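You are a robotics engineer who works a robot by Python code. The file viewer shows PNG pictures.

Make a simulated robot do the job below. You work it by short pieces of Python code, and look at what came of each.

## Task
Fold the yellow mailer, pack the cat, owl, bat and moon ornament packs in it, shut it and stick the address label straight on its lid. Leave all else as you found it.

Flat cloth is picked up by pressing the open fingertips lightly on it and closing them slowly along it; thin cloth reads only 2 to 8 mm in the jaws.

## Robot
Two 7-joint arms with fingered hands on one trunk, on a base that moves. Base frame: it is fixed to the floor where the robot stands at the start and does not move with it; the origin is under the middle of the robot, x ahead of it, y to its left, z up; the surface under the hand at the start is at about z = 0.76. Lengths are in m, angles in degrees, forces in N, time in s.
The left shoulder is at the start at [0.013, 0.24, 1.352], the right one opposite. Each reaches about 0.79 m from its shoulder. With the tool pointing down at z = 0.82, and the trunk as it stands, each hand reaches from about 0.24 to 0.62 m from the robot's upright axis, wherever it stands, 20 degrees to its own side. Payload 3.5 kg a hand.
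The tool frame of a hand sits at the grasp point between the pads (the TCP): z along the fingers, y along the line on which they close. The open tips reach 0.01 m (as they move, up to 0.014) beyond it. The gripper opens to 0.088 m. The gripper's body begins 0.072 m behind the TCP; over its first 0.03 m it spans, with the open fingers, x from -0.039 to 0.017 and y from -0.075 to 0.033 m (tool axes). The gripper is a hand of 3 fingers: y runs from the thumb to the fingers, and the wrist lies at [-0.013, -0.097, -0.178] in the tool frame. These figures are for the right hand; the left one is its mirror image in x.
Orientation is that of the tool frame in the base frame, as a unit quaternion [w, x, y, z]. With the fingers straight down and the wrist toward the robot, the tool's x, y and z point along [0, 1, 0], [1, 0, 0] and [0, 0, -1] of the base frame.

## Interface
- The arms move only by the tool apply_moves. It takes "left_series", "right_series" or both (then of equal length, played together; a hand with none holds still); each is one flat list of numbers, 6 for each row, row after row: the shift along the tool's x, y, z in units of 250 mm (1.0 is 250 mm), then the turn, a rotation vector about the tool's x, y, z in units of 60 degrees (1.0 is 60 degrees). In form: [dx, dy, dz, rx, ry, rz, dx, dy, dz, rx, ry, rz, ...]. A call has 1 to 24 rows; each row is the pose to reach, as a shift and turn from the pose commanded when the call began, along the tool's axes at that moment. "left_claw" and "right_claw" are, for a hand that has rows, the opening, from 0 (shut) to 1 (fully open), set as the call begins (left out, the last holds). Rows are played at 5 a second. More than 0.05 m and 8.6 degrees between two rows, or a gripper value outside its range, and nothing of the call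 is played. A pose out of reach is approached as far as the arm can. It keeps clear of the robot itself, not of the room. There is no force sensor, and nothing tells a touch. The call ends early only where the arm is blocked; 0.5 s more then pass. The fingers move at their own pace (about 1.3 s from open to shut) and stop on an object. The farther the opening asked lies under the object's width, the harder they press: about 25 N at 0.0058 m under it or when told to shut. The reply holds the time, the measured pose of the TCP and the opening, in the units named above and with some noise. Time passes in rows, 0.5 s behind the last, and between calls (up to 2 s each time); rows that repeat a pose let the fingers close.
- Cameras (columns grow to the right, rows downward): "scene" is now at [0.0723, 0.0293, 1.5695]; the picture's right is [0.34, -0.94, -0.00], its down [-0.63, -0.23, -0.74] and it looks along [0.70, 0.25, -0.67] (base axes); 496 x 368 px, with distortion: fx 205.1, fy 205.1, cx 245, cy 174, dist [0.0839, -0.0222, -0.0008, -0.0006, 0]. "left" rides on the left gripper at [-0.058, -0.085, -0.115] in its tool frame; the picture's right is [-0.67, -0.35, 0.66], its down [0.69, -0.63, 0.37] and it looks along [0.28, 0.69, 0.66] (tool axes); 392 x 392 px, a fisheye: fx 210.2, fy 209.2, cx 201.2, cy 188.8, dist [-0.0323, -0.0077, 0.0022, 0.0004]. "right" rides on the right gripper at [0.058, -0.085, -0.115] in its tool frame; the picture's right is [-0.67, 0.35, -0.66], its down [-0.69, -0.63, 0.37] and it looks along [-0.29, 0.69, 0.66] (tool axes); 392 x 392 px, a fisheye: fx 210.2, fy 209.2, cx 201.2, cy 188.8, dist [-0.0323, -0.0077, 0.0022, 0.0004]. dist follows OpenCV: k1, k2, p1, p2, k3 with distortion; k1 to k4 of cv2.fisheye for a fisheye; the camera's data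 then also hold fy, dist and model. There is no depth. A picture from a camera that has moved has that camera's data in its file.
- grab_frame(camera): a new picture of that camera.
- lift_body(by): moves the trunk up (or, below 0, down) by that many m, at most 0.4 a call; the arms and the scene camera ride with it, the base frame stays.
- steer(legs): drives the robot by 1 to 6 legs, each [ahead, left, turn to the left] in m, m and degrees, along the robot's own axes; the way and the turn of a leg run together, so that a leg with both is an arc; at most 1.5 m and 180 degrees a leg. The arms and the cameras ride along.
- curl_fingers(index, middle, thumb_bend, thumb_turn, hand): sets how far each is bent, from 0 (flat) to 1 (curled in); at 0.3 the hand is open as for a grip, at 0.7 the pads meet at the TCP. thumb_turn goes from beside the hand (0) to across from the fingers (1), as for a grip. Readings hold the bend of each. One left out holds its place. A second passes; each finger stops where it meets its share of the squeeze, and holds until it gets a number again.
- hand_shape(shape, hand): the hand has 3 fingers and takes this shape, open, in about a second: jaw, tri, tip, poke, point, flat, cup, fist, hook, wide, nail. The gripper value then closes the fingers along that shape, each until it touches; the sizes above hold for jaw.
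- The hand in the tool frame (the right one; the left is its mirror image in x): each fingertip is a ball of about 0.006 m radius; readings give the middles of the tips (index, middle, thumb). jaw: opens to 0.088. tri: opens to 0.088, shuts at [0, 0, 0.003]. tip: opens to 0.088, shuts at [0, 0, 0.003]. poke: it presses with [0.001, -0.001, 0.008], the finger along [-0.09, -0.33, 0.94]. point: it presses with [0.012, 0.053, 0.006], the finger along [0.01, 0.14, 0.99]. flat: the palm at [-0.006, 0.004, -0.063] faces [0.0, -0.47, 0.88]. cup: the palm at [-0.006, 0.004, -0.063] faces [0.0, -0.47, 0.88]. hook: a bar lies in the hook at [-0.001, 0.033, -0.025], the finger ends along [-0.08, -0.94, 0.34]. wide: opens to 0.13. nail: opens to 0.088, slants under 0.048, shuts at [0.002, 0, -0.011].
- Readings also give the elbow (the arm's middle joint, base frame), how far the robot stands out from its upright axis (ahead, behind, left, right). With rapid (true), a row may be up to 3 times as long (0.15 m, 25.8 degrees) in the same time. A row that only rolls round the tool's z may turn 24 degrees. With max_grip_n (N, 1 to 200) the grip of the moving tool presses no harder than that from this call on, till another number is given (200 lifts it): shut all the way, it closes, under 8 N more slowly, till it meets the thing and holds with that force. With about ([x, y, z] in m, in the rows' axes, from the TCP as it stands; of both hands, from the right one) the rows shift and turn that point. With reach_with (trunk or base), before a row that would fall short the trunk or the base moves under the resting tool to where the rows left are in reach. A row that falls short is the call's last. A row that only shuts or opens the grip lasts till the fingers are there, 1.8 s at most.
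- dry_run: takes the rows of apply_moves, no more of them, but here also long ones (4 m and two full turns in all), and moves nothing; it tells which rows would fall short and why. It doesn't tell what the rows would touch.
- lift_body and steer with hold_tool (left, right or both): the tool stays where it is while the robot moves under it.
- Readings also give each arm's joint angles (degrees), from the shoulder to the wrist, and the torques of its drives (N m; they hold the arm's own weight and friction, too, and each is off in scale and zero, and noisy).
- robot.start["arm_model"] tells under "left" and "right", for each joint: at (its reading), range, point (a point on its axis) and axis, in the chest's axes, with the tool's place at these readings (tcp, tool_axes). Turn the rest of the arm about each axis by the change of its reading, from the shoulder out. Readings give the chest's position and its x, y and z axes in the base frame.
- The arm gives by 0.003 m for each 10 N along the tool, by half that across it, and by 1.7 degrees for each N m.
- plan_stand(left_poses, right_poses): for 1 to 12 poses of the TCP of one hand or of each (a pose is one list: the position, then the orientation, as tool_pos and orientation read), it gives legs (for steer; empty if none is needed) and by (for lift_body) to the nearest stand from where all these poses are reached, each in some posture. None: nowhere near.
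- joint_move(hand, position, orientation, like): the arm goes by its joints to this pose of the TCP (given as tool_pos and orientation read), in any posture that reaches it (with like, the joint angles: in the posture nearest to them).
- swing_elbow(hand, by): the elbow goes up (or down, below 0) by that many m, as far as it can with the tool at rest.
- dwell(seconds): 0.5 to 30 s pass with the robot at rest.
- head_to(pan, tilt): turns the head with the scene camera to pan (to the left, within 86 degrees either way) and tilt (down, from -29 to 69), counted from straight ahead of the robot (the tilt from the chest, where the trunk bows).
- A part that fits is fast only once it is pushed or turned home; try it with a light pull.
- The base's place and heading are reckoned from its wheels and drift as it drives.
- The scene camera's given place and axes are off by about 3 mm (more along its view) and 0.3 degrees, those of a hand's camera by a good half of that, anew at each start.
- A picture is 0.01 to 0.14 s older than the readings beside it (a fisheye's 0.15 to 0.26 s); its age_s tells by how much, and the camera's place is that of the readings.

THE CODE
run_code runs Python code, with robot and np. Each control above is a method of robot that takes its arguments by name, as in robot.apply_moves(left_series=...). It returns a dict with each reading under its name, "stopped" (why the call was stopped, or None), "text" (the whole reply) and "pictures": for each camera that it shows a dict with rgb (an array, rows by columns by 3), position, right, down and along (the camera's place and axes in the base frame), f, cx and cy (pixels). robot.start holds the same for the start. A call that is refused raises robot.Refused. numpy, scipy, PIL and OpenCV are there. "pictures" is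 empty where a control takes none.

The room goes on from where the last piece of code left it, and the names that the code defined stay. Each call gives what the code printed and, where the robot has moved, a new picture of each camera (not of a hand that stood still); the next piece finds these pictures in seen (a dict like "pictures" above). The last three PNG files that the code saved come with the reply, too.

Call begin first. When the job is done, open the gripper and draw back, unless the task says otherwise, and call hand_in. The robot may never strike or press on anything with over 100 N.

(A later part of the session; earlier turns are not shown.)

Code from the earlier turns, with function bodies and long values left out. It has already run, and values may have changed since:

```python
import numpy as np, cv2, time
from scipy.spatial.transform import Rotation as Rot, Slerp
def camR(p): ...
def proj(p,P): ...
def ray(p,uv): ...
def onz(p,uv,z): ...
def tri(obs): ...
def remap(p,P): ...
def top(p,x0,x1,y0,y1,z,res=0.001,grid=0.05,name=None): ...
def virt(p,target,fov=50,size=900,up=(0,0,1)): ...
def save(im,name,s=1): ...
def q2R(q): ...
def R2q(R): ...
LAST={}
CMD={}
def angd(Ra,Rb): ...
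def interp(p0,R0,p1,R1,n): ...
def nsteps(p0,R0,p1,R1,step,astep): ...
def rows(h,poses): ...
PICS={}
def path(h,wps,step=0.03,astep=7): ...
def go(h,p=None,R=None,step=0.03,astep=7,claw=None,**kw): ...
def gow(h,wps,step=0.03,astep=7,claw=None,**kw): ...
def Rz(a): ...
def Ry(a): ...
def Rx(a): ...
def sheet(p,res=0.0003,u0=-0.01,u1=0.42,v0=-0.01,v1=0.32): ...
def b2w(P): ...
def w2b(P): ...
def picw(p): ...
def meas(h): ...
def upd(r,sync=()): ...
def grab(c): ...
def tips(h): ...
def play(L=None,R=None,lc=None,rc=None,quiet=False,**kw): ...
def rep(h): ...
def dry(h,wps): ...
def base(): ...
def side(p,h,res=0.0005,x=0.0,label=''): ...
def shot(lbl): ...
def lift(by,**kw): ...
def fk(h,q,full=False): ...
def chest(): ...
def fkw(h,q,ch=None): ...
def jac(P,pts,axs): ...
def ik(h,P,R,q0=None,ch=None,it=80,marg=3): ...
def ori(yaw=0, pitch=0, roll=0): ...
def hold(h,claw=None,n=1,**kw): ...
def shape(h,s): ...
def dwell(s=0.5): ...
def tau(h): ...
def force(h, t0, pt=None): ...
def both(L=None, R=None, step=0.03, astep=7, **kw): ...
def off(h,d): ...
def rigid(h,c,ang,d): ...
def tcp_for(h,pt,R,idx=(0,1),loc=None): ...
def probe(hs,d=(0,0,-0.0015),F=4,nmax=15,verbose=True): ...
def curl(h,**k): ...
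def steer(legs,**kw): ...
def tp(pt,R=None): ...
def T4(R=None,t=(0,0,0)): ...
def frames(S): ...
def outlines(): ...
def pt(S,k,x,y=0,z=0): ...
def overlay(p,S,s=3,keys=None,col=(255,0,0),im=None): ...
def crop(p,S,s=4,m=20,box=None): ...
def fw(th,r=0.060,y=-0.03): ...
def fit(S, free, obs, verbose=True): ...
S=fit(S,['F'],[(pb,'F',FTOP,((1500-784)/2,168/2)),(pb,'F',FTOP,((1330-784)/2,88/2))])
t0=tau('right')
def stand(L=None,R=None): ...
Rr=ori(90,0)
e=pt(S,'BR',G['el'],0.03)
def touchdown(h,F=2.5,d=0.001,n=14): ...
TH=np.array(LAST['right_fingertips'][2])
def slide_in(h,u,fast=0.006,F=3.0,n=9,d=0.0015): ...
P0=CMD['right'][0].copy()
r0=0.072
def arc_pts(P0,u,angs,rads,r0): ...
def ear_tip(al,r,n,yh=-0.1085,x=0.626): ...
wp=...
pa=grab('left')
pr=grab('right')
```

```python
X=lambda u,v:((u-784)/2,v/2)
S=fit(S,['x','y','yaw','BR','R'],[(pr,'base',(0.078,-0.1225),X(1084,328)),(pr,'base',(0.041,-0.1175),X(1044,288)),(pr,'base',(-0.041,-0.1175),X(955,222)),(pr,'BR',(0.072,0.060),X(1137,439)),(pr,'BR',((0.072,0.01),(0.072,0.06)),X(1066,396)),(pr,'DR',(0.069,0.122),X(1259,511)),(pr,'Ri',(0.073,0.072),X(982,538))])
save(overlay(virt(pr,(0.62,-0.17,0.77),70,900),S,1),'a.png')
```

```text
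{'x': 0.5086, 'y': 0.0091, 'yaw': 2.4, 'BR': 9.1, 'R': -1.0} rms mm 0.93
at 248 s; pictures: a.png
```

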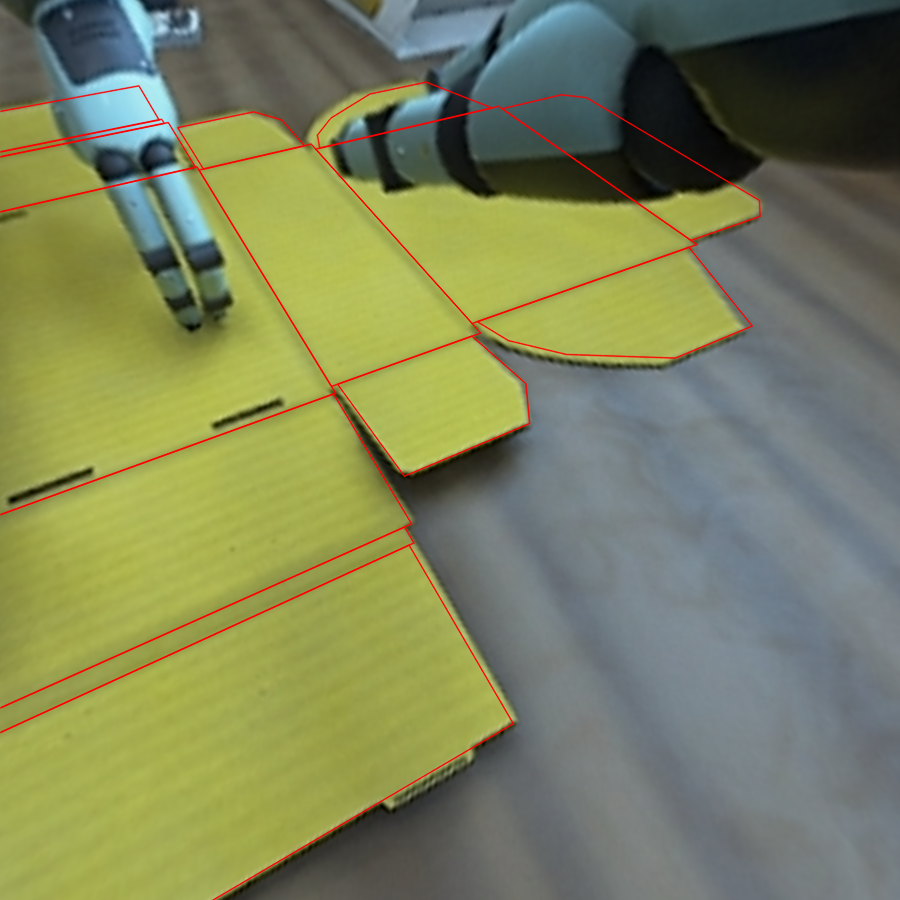

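```python
MID=np.array([-0.0096,0.0887,-0.0155]); Rr=ori(88,14)
wp=[tp((0.645,-0.215,0.83)),tp((0.645,-0.20,0.775))]
print(dry('right',wp+[tp((0.645,-0.20,0.767)),tp((0.645,-0.08,0.77))]))
gow('right',wp,step=0.015); dwell(0.5); print(tips('right'))
dz=0.7675-tips('right')[1,2]; go('right',off('right',(0,0,dz)),step=0.003,quiet=True); dwell(0.5); print(tips('right'))
t0=tau('right')
for d in [(0,0.025,0),(0,0.02,0),(0,0.025,0.002),(0,0.025,0.003),(0,0.025,0.003)]:
    go('right',off('right',d),step=0.006,quiet=True); f=force('right',t0,tips('right')[1]); print(tips('right')[1],np.round(f,1))
    if f[1]>6: break
save(np.hstack([overlay(grab('left'),S,2),overlay(grab('right'),S,2)]),'a.png')
```

```text
right hand would fall short: row 2, 3, 4 (row 2: the arm is stretched; short by 0.029 m and 0.0 degrees; another posture of the arm reaches the last pose; with reach_with the robot looks for a place from which the rows are in reach)
STOPPED None ['right hand out of reach, approached as far as the arm can: row 9 (row 9: the arm is stretched; short by 0.015 m and 0.0 degrees)'] L [ 0.5451 -0.0003  0.7722] R [ 0.6316 -0.2896  0.766 ]
Traceback (most recent call last):
  File "code45", line 5, in <module>
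    gow('right',wp,step=0.015); dwell(0.5); print(tips('right'))
    ~~~^^^^^^^^^^^^^^^^^^^^^^^
RuntimeError: stopped
at 250 s; pictures: scene, right
```

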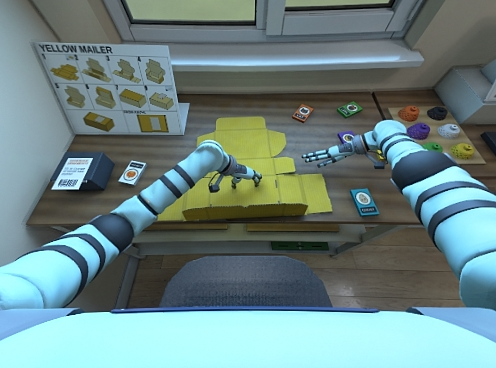

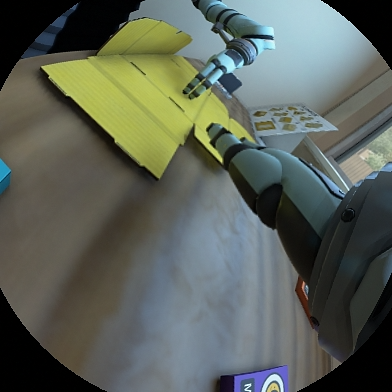

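```python
lib8=r'''
def chk(h,wps):
    p0,R0=CMD[h]; W=[]
    for p,R in wps:
        p0=p0 if p is None else np.asarray(p,float); R0=R0 if R is None else R; W.append((p0,R0))
    if len(W)>24: W=W[::int(np.ceil(len(W)/23))]+[W[-1]]
    d=dry(h,W)
    if not d.startswith('every'): raise RuntimeError('DRY: '+d)
def gow(h,wps,step=0.03,astep=7,claw=None,**kw):
    chk(h,wps); s=path(h,wps,step,astep)
    return play(L=s,lc=claw,**kw) if h=='left' else play(R=s,rc=claw,**kw)
'''
open('lib8.py','w').write(lib8); exec(lib8)
go('left',off('left',(0,0,0.025)),quiet=True); go('right',off('right',(-0.02,0,0.02)),quiet=True)
lift(-0.07,hold_tool='both'); dwell(0.5); upd(LAST,('left','right')); rep('left'); rep('right')
for yaw in (88,80):
    Rr=ori(yaw,14); print(dry('right',[tp((0.645,-0.20,0.775)),tp((0.645,-0.20,0.767)),tp((0.645,-0.08,0.77)),tp((0.64,-0.08,0.80)),tp((0.60,-0.08,0.825)),tp((0.555,-0.08,0.81))]))
```

```text
chest [ 0.1325 -0.0024  1.1406] [ 0.988  0.004 -0.151] [-0.216, 0.238] [0.559, 0.258, 0.382, 0.52] None L [0.5444 0.0016 0.7915] R [ 0.6114 -0.2869  0.7878]
left at [0.545  0.002  0.7894] err mm [0. 0. 0.] ang 0.0 gap 0.0663 elb [0.36 0.31 0.9 ] q [ 40  22 -38 100  82 -89  -2]
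right at [ 0.6117 -0.2867  0.7873] err mm [0. 0. 0.] ang 0.0 gap 0.0805 elb [ 0.33 -0.44  0.97] q [ 36  50 -22  71 134 -95 -57]
every row is in reach
every row is in reach
at 254 s; pictures: scene, right, left
```

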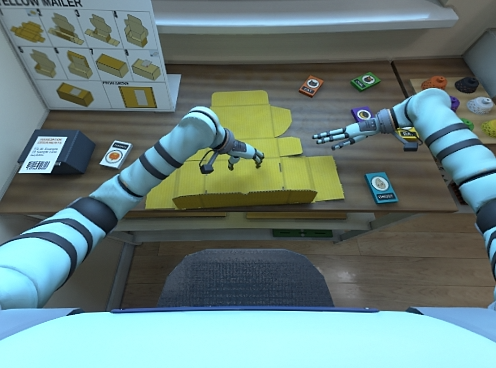

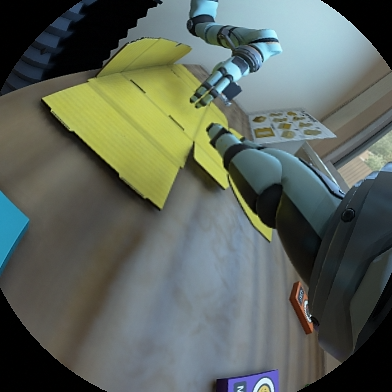

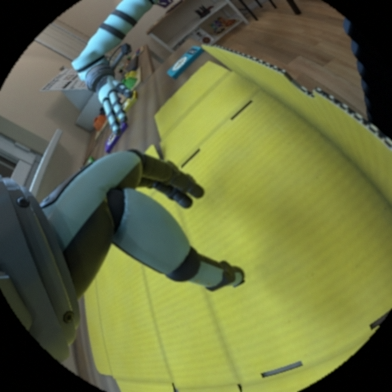

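```python
go('left',(0.54,0.0,0.777),quiet=True,step=0.01); tl=probe(['left'],F=17,verbose=False); print(tips('left'),force('left',tl['left']))
Rr=ori(88,14)
gow('right',[tp((0.645,-0.20,0.79)),tp((0.645,-0.20,0.775))],step=0.015); dwell(0.5); print(tips('right'))
dz=0.7675-tips('right')[1,2]; go('right',off('right',(0,0,dz)),step=0.003,quiet=True); dwell(0.5); print(tips('right'))
t0=tau('right')
for d in [(0,0.025,0),(0,0.02,0),(0,0.025,0.002),(0,0.025,0.003),(0,0.025,0.003)]:
    go('right',off('right',d),step=0.006,quiet=True); f=force('right',t0,tips('right')[1]); print(tips('right')[1],np.round(f,1))
    if f[1]>6: break
save(np.hstack([overlay(grab('left'),S,2),overlay(grab('right'),S,2)]),'a.png')
```

```text
[[ 0.5405 -0.0391  0.7693]
 [ 0.5539 -0.0357  0.7701]
 [ 0.5342  0.0398  0.7702]] [ -1.2423  -1.6921 -19.5137]
right at [ 0.6335 -0.2838  0.7377] err mm [ 1.  -1.8 -0.8] ang 0.1 gap 0.0805 elb [ 0.36 -0.41  0.96] q [ 41  42 -23  53 131 -96 -67]
[[ 0.6267 -0.2096  0.7769]
 [ 0.6459 -0.2017  0.7741]
 [ 0.6006 -0.2453  0.7876]]
[[ 0.6273 -0.2079  0.7693]
 [ 0.6465 -0.1999  0.7665]
 [ 0.6012 -0.2435  0.78  ]]
[ 0.6454 -0.1756  0.7671] [ 0.3  1.1 -0.4]
[ 0.6453 -0.1556  0.7692] [-0.1  0.6  0.4]
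[ 0.6454 -0.1324  0.7708] [0.3 3.1 0.3]
[ 0.6463 -0.1101  0.7682] [-0.8  7.7  2.6]
at 269 s; pictures: scene, right, left, a.png
```

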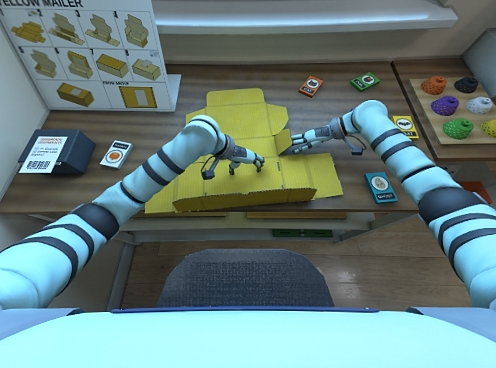

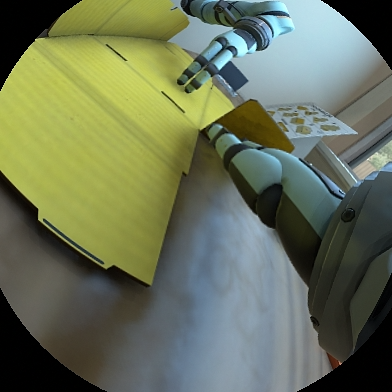

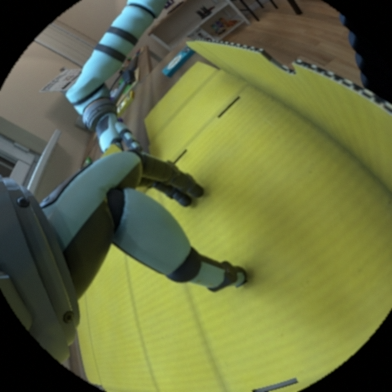

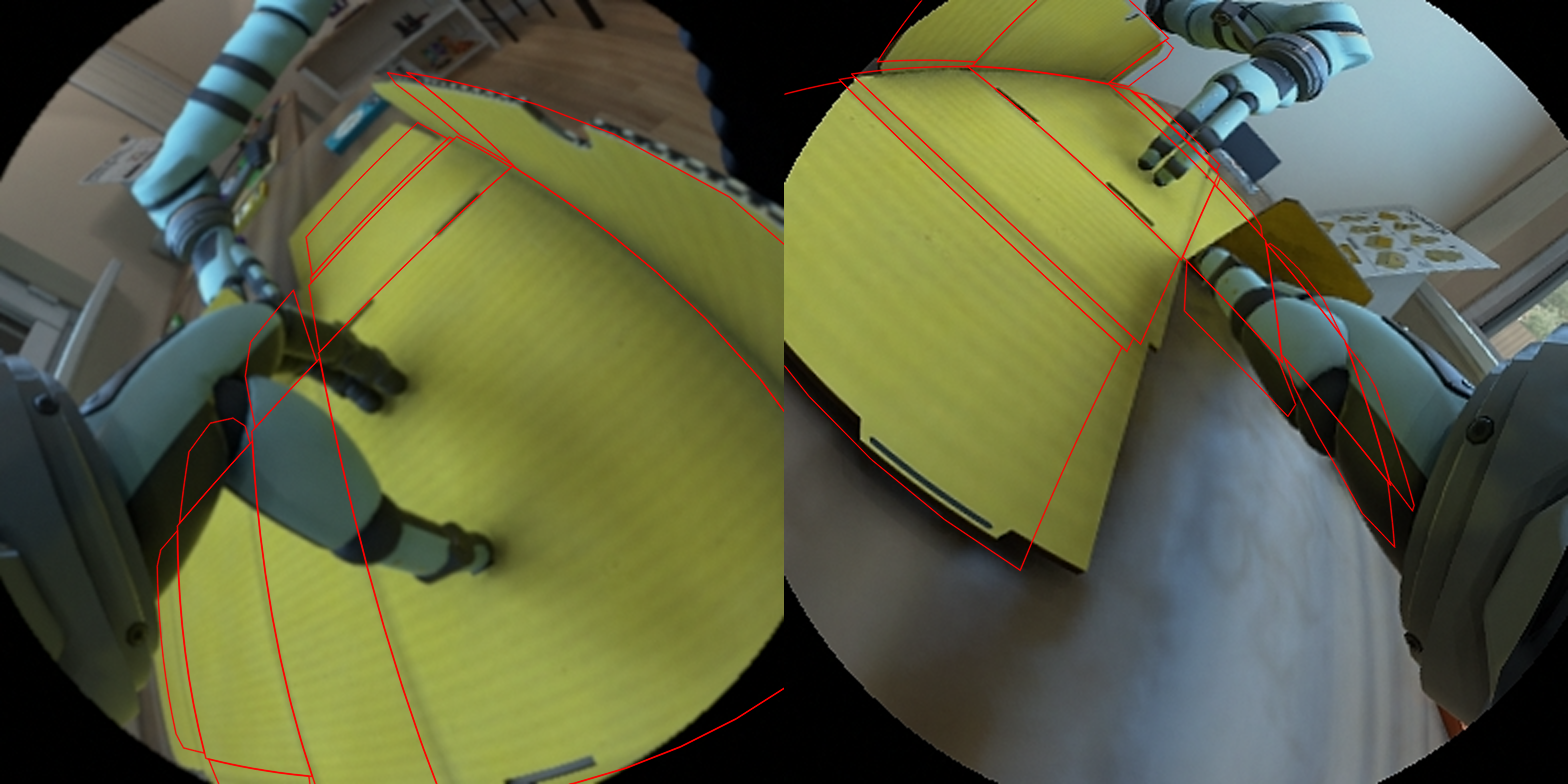

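```python
pr=PICS['right']
S=fit(dict(S,B=15,BR=45),['x','y','yaw','B','BR'],[(pr,'Ri',(0.073,0.072),X(1088,570)),(pr,'base',(0.078,-0.1225),X(1183,258)),(pr,'base',(-0.078,-0.1225),X(968,68)),(pr,'BR',(0.072,0.003),X(1288,198)),(pr,'BR',(0.072,0.060),X(1372,297))])
def bw(th,r=0.056,v=-0.10,n=0.0075): return pt(dict(S,B=th),'B',r,v,-n)
print([bw(t) for t in (15,30,45,60,75)],tips('right')[1])
ims=[]
for th,v in ((22,-0.125),(35,-0.12),(48,-0.112),(60,-0.10),(72,-0.092)):
    gow('right',[tp(bw(th,v=v,n=0.011))],step=0.006,quiet=True); f=force('right',t0,tips('right')[1]); print(th,tips('right')[1],np.round(f,1),tips('left')[:,2])
    if th in (35,72): ims.append(overlay(grab('right'),dict(S,B=th),2))
save(np.hstack(ims),'a.png')
```

```text
{'x': 0.5033, 'y': 0.0117, 'yaw': 6.0, 'B': 4.0, 'BR': 54.2} rms mm 0.55
[array([ 0.6471, -0.0737,  0.7687]), array([ 0.6433, -0.0741,  0.783 ]), array([ 0.636 , -0.0749,  0.7958]), array([ 0.6256, -0.076 ,  0.8062]), array([ 0.6129, -0.0773,  0.8137])] [ 0.6463 -0.1101  0.7682]
22 [ 0.6495 -0.099   0.773 ] [-0.5  7.4  3.5] [0.7688 0.7686 0.7681]
35 [ 0.6462 -0.0917  0.7942] [-0.3  1.8 -0.1] [0.769  0.7684 0.7689]
48 [ 0.6367 -0.0875  0.7967] [-0.4  1.5  0. ] [0.7687 0.7694 0.7699]
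60 [ 0.6278 -0.0764  0.805 ] [-0.2  1.5  0.1] [0.7684 0.7705 0.7697]
72 [ 0.6183 -0.07    0.8133] [-0.2  1.   0.4] [0.7695 0.769  0.77  ]
at 274 s; pictures: scene, right, a.png
```

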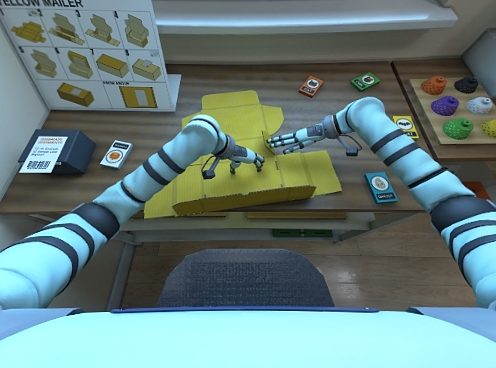

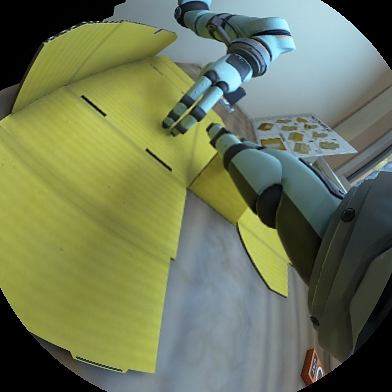

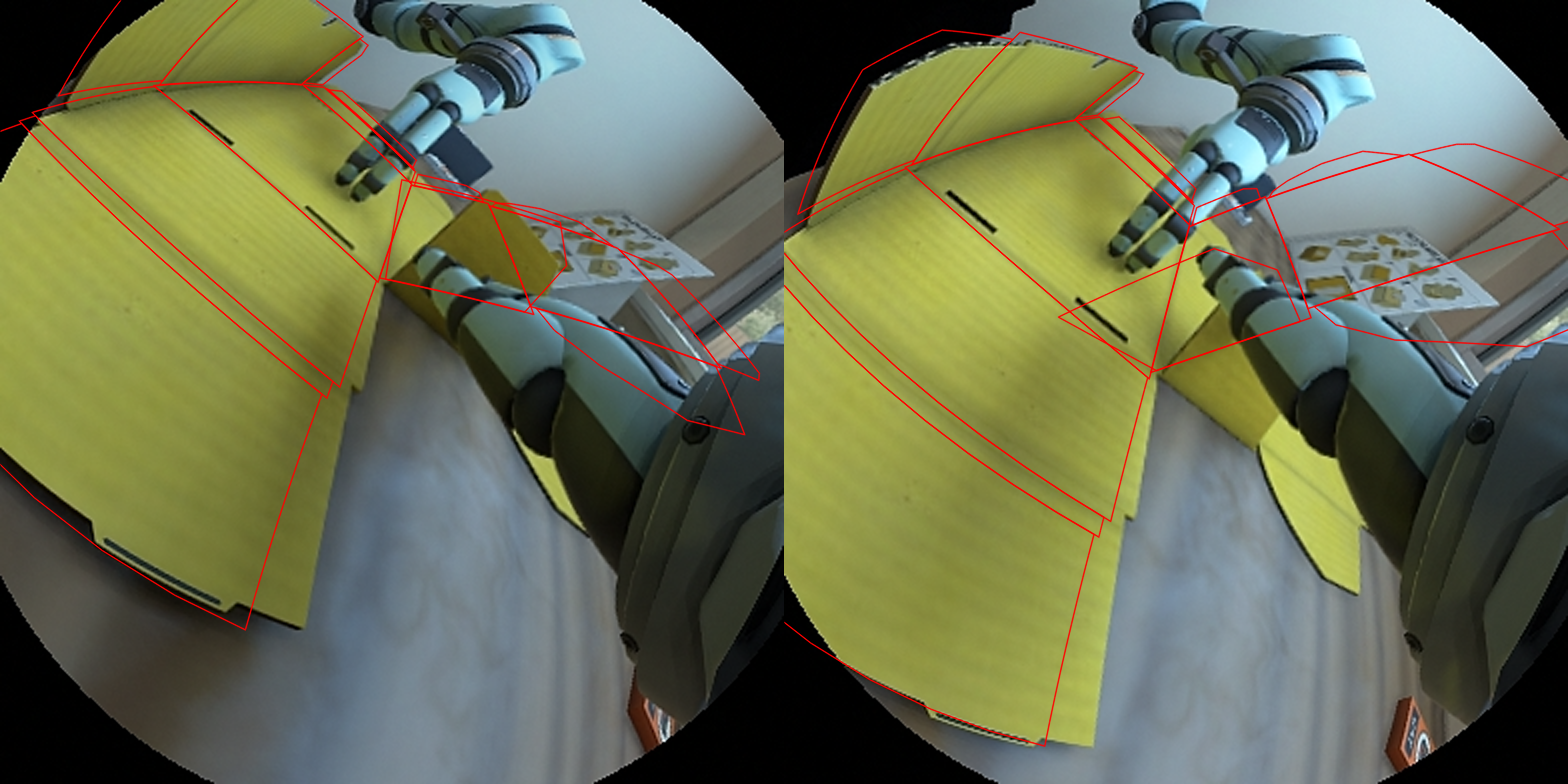

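```python
gow('right',[(off('right',(0,-0.05,0)),None),(off('right',(-0.02,-0.10,0.05)),None)],step=0.015)
shape('right','jaw')
gow('left',[(off('left',(0,0,0.02)),None),((0.52,0.075,0.80),ori(-75,0))],step=0.015,claw=0.5)
gow('right',[((0.60,-0.19,0.88),ori(80,0))],claw=0.6); dwell(0.5)
pr=grab('right'); pl=grab('left'); ps=grab('scene')
S.update(B=0,BR=75,yaw=8.5,x=0.502,y=0.013)
save(np.hstack([overlay(pl,S,2),overlay(pr,S,2)]),'a.png'); save(crop(ps,S,3),'b.png')
```

```text
right at [ 0.585  -0.2528  0.8239] err mm [-0.7 -2.2 -1. ] ang 0.1 gap 0.0001 elb [ 0.32 -0.46  0.98] q [ 32  54 -21  87 132 -90 -48]
left at [0.5198 0.0745 0.8001] err mm [-0.2 -0.5  0.1] ang 0.3 gap 0.0433 elb [0.32 0.38 0.9 ] q [ 31  34 -32 114  84 -89   3]
right at [ 0.6006 -0.1917  0.8798] err mm [ 0.6 -1.7 -0.2] ang 0.4 gap 0.0534 elb [ 0.36 -0.45  1.01] q [ 46  56 -32 101 116 -85 -16]
at 283 s; pictures: scene, right, left, a.png, b.png
```

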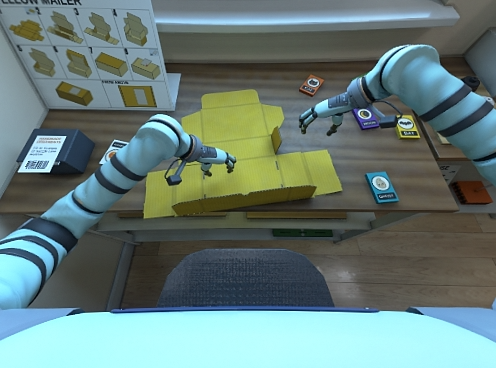

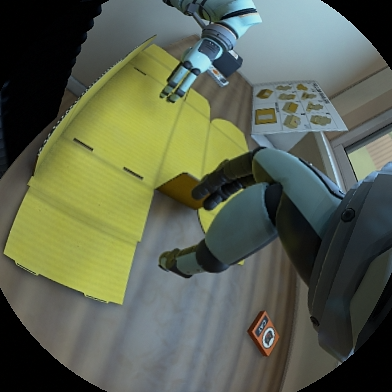

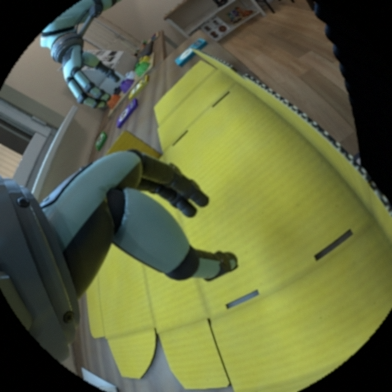

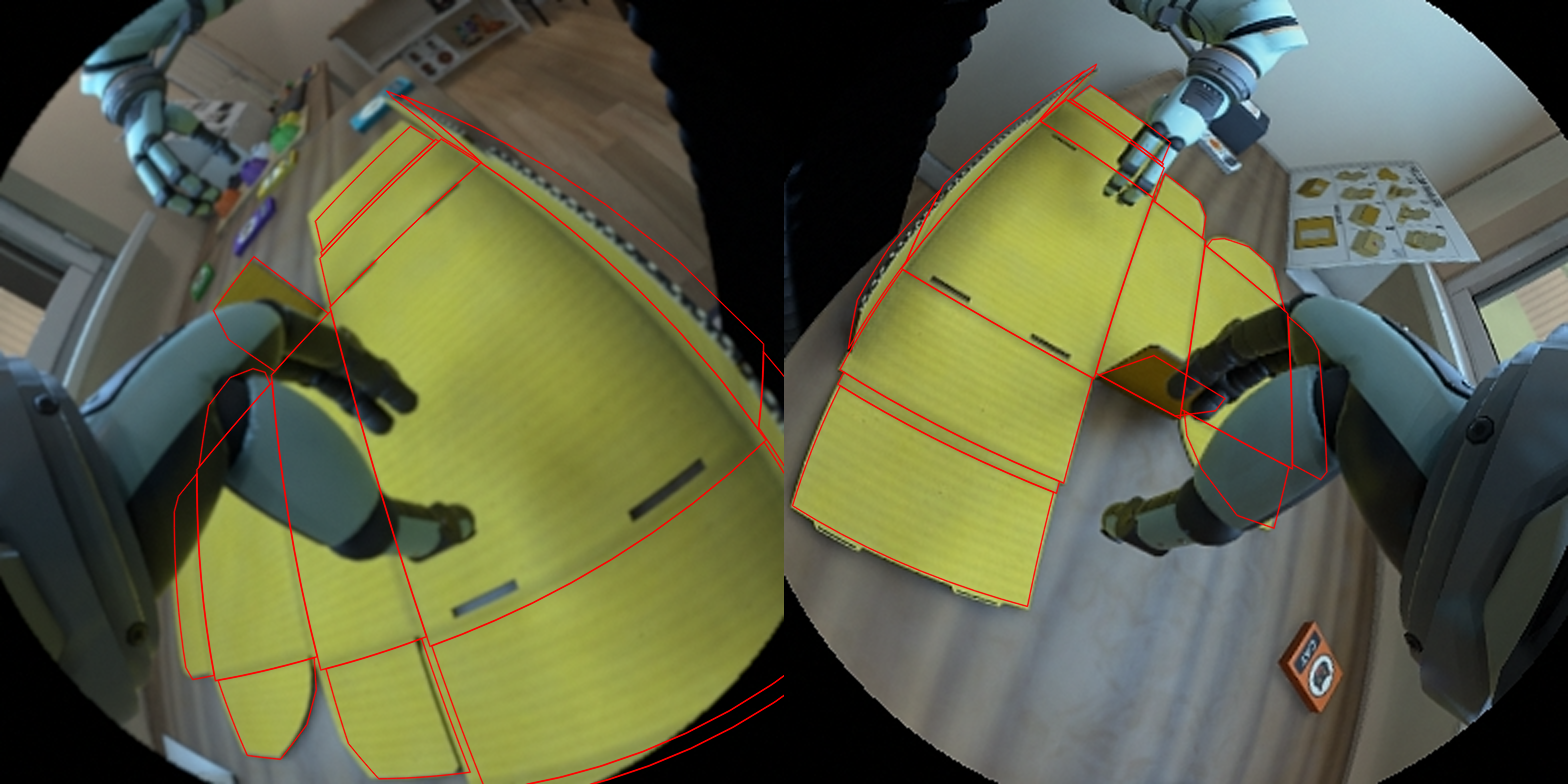

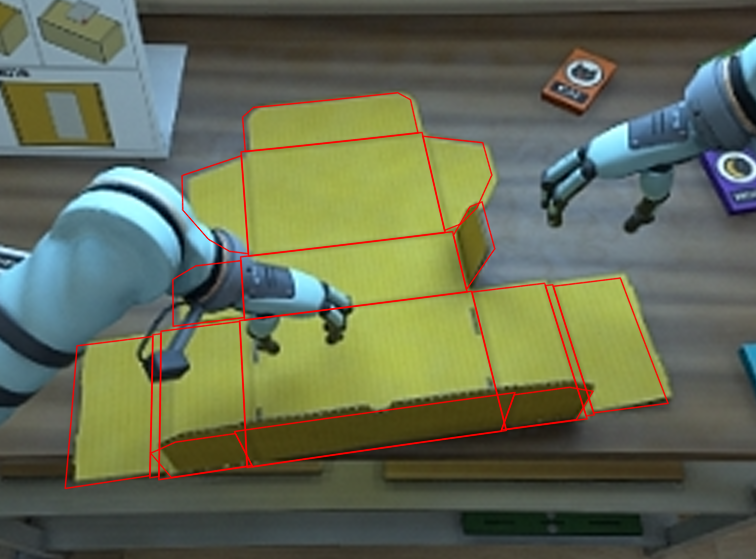

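```python
S.update(BR=78,F=99,x=0.5025,y=0.0135)
gow('left',[((0.512,0.04,0.795),ori(-55,0)),((0.512,0.04,0.777),None)],step=0.015,claw=0.7,quiet=True); tl=probe(['left'],F=18,verbose=False); print(tips('left'),force('left',tl['left']))
def vax(S): return Rz(S['yaw'])@np.array([0,1,0.])
def rot_about(ax,deg): return Rot.from_rotvec(np.asarray(ax,float)*np.radians(deg)).as_matrix()
R0=ori(90+S['yaw'],10)
def earpose(B,roll,BR=78): return (pt(dict(S,B=B,BR=BR),'BR',0.050,0.045),rot_about(vax(S),-roll)@R0)
P,R=earpose(0,0); print(P)
chk('right',[(P+[0,-0.008,0.05],R),(P,R)]+[earpose(b,b*0.55) for b in (20,40,60,80)])
gow('right',[(P+[0,-0.008,0.055],R),(P,R)],claw=0.5,step=0.015)
pr=grab('right'); save(overlay(pr,S,2),'a.png')
hold('right',0.0,max_grip_n=18); dwell(0.5); rep('right'); print(tips('right'),LAST['right_bend'])
```

```text
[[0.5274 0.0089 0.7712]
 [0.5396 0.0148 0.7705]
 [0.4925 0.0696 0.7709]] [ -0.7003  -0.205  -20.5575]
[ 0.6431 -0.0948  0.8104]
right at [ 0.6437 -0.0941  0.8099] err mm [ 0.6  0.7 -0.5] ang 0.3 gap 0.0437 elb [ 0.42 -0.35  0.97] q [ 54  33 -36  69 121 -90 -45]
right at [ 0.6437 -0.0941  0.8094] err mm [ 0.6  0.7 -1. ] ang 0.1 gap 0.0002 elb [ 0.42 -0.35  0.97] q [ 54  33 -36  69 122 -90 -46]
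[[ 0.6396 -0.0931  0.8066]
 [ 0.6526 -0.0892  0.8075]
 [ 0.6445 -0.1006  0.806 ]] [0.71, 0.71, 0.68, 1.0]
at 296 s; pictures: scene, right, left, a.png
```

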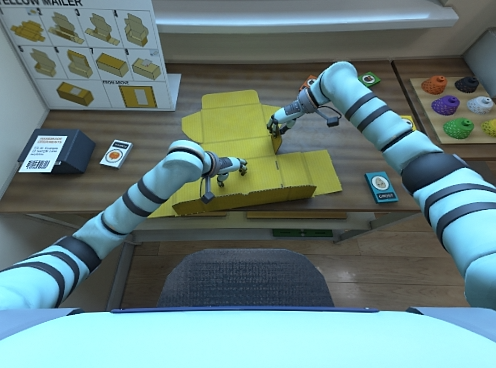

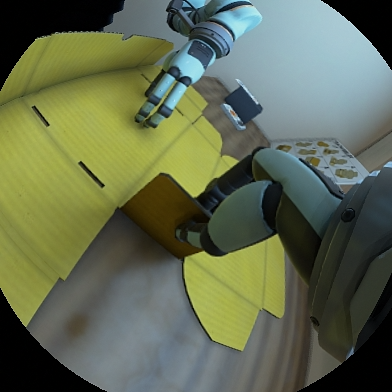

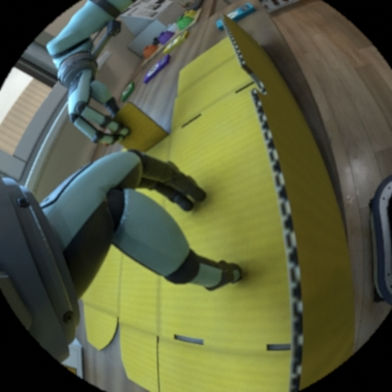

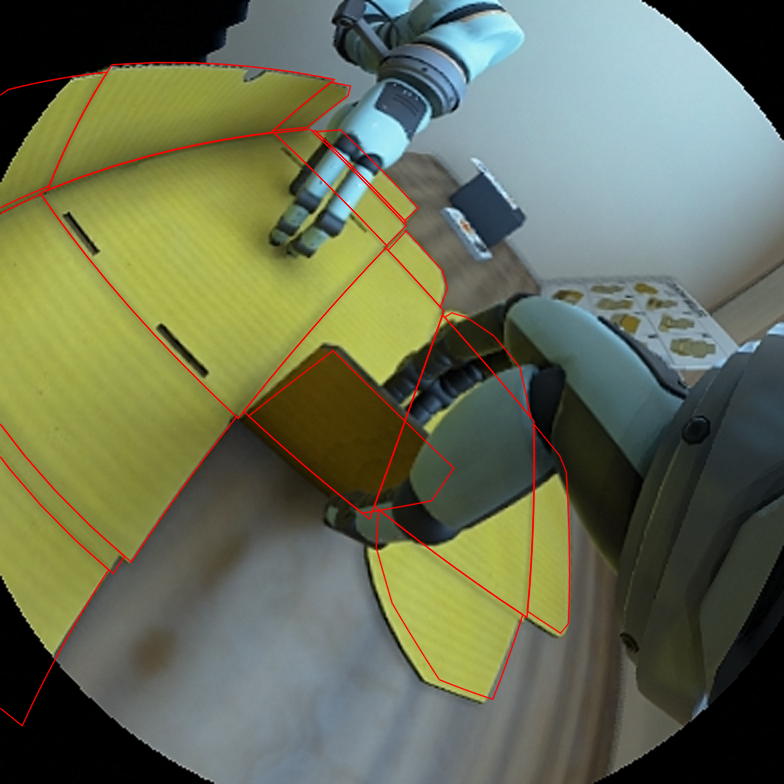

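```python
t0=tau('right'); ims=[]
for b in (10,20,35,50,62):
    gow('right',[earpose(b,b*0.6)],step=0.005,astep=3,quiet=True); print(b,np.round((meas('right')[0]-CMD['right'][0])*1000,1),np.round(force('right',t0),1),tips('left')[:,2])
    if b in (20,62): ims.append(overlay(grab('right'),dict(S,B=b),2))
save(np.hstack(ims),'a.png')
```

```text
10 [ 2.  -0.6 -0.1] [-3.1 -0.8  1. ] [0.7699 0.7703 0.771 ]
20 [ 0.9 -2.1 -0.5] [-4.2 -0.5  1.5] [0.7685 0.7689 0.7696]
35 [ 3.6 -1.6 -1.3] [-4.6  0.   1.7] [0.7693 0.7693 0.7705]
50 [ 2.5 -0.7  0.9] [-6.3  1.1 -5.3] [0.7692 0.7692 0.7704]
62 [ 1.6 -0.4  3.6] [-5.2  0.8 -6.6] [0.7692 0.7693 0.7704]
at 301 s; pictures: scene, right, a.png
```

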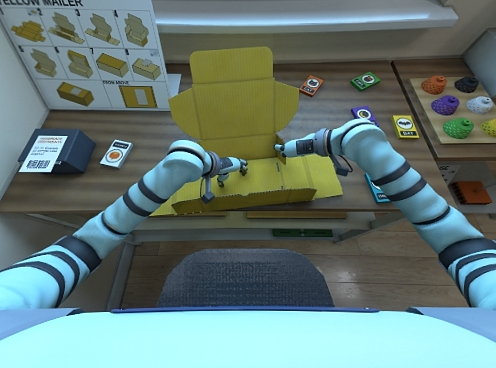

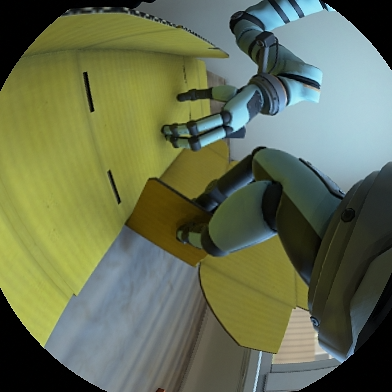

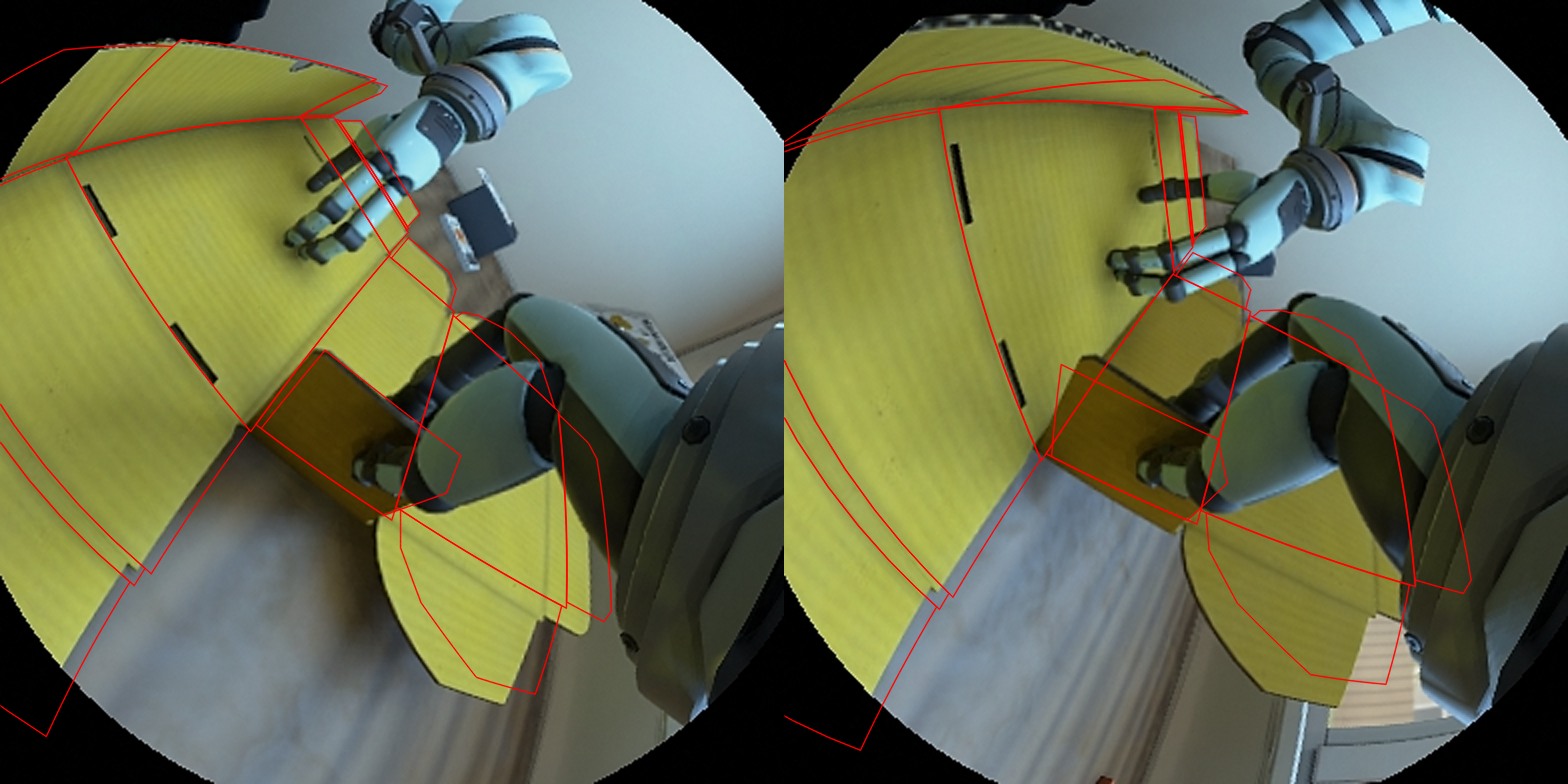

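```python
for b in (72,82,88):
    gow('right',[earpose(b,37)],step=0.004,astep=3,quiet=True); print(b,meas('right')[0],np.round((meas('right')[0]-CMD['right'][0])*1000,1),np.round(force('right',t0),1),tips('left')[:,2])
pr=grab('right'); pl=grab('left'); ps=grab('scene')
S.update(B=80,yaw=7)
save(np.hstack([overlay(pl,S,2),overlay(pr,S,2)]),'a.png'); save(crop(ps,S,3),'b.png')
```

```text
72 [ 0.5673 -0.1081  0.823 ] [ 1.  -1.9  3.6] [ -4.    1.1 -10.1] [0.7692 0.7693 0.7704]
82 [ 0.5573 -0.1083  0.8174] [ 0.5 -0.6  4.5] [ -1.    1.5 -12. ] [0.7692 0.7693 0.7704]
88 [ 0.5525 -0.1096  0.8132] [ 0.7 -1.1  5. ] [  0.5   2.2 -12.8] [0.7692 0.7693 0.7697]
at 304 s; pictures: scene, right, a.png, b.png
```

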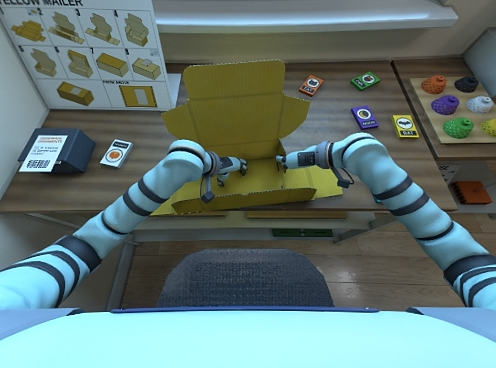

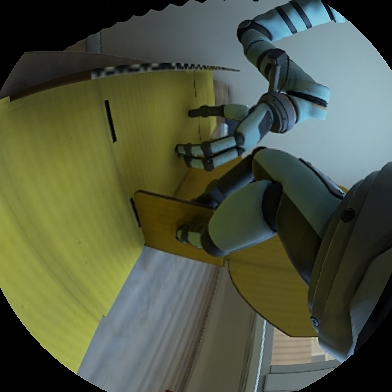

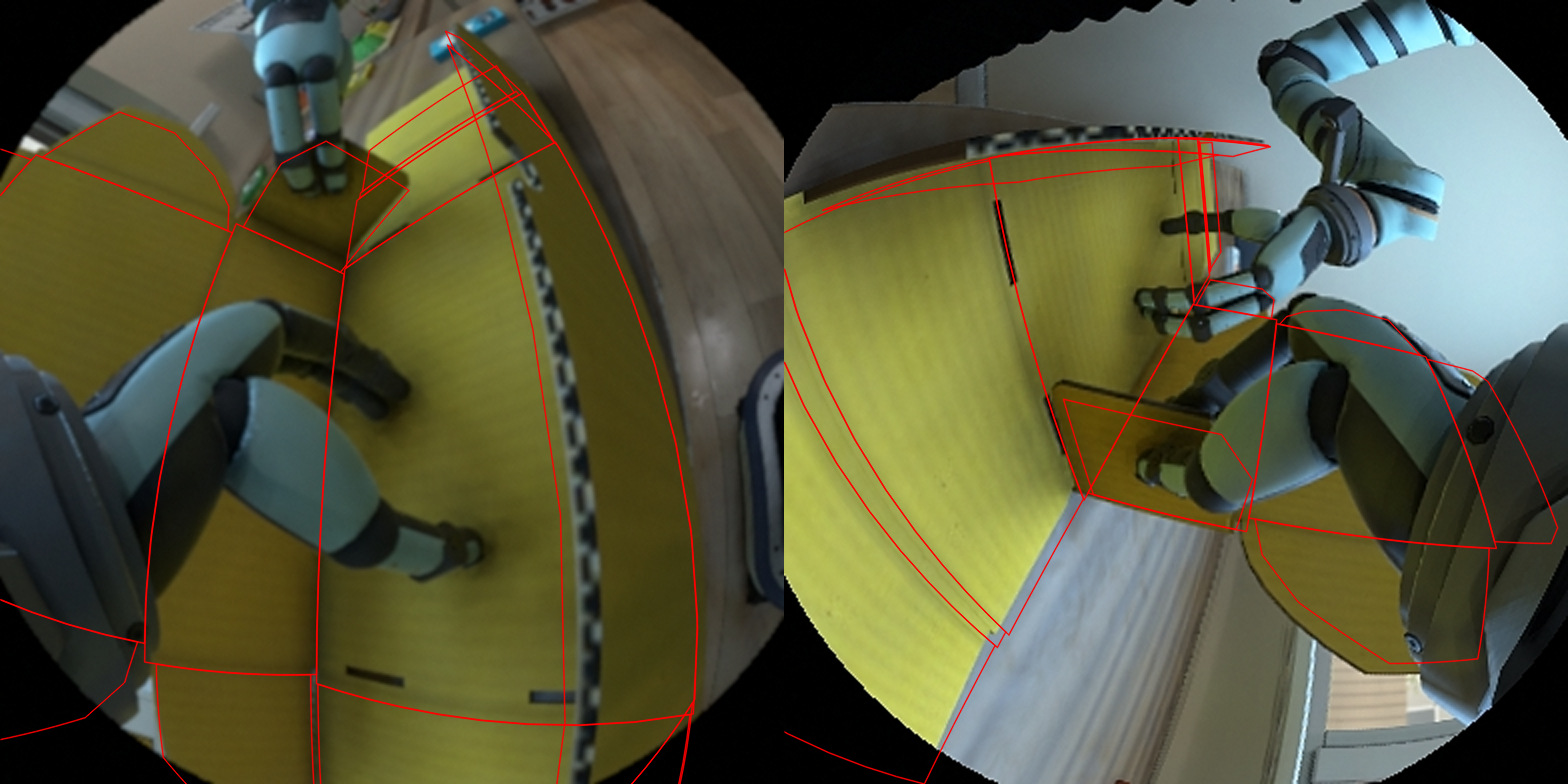

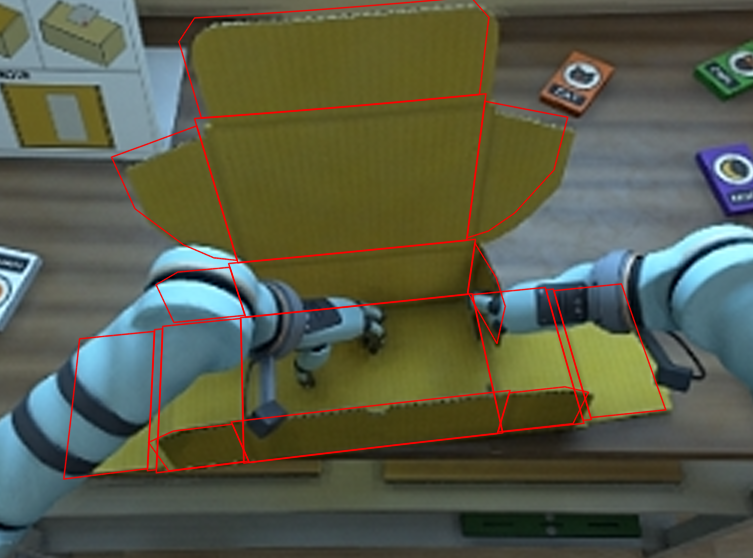

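```python
gow('right',[earpose(80,33),earpose(68,24),earpose(56,14)],step=0.005,astep=3); print(np.round(force('right',t0),1))
hold('right',0.45,max_grip_n=200); 
gow('right',[(off('right',(-0.02,-0.012,0.06)),None),((0.53,-0.22,0.91),ori(75,0))],step=0.015); dwell(0.5)
pr=grab('right'); pl=grab('left'); ps=grab('scene')
S.update(B=36,yaw=7,F=96,x=0.500)
save(np.hstack([overlay(pl,S,2),overlay(pr,S,2)]),'a.png'); save(crop(ps,S,3),'b.png')
```

```text
right at [ 0.5811 -0.107   0.8268] err mm [ 0.8 -1.2  0.6] ang 0.4 gap 0.0002 elb [ 0.35 -0.41  0.95] q [ 38  42 -31 101 108 -78 -44]
[-1.7 -0.3 -2.6]
right at [ 0.5291 -0.2204  0.9112] err mm [-0.9 -0.4  1.2] ang 0.1 gap 0.0383 elb [ 0.3  -0.51  1.05] q [ 35  70 -24 119 117 -79  -8]
at 312 s; pictures: scene, right, a.png, b.png
```

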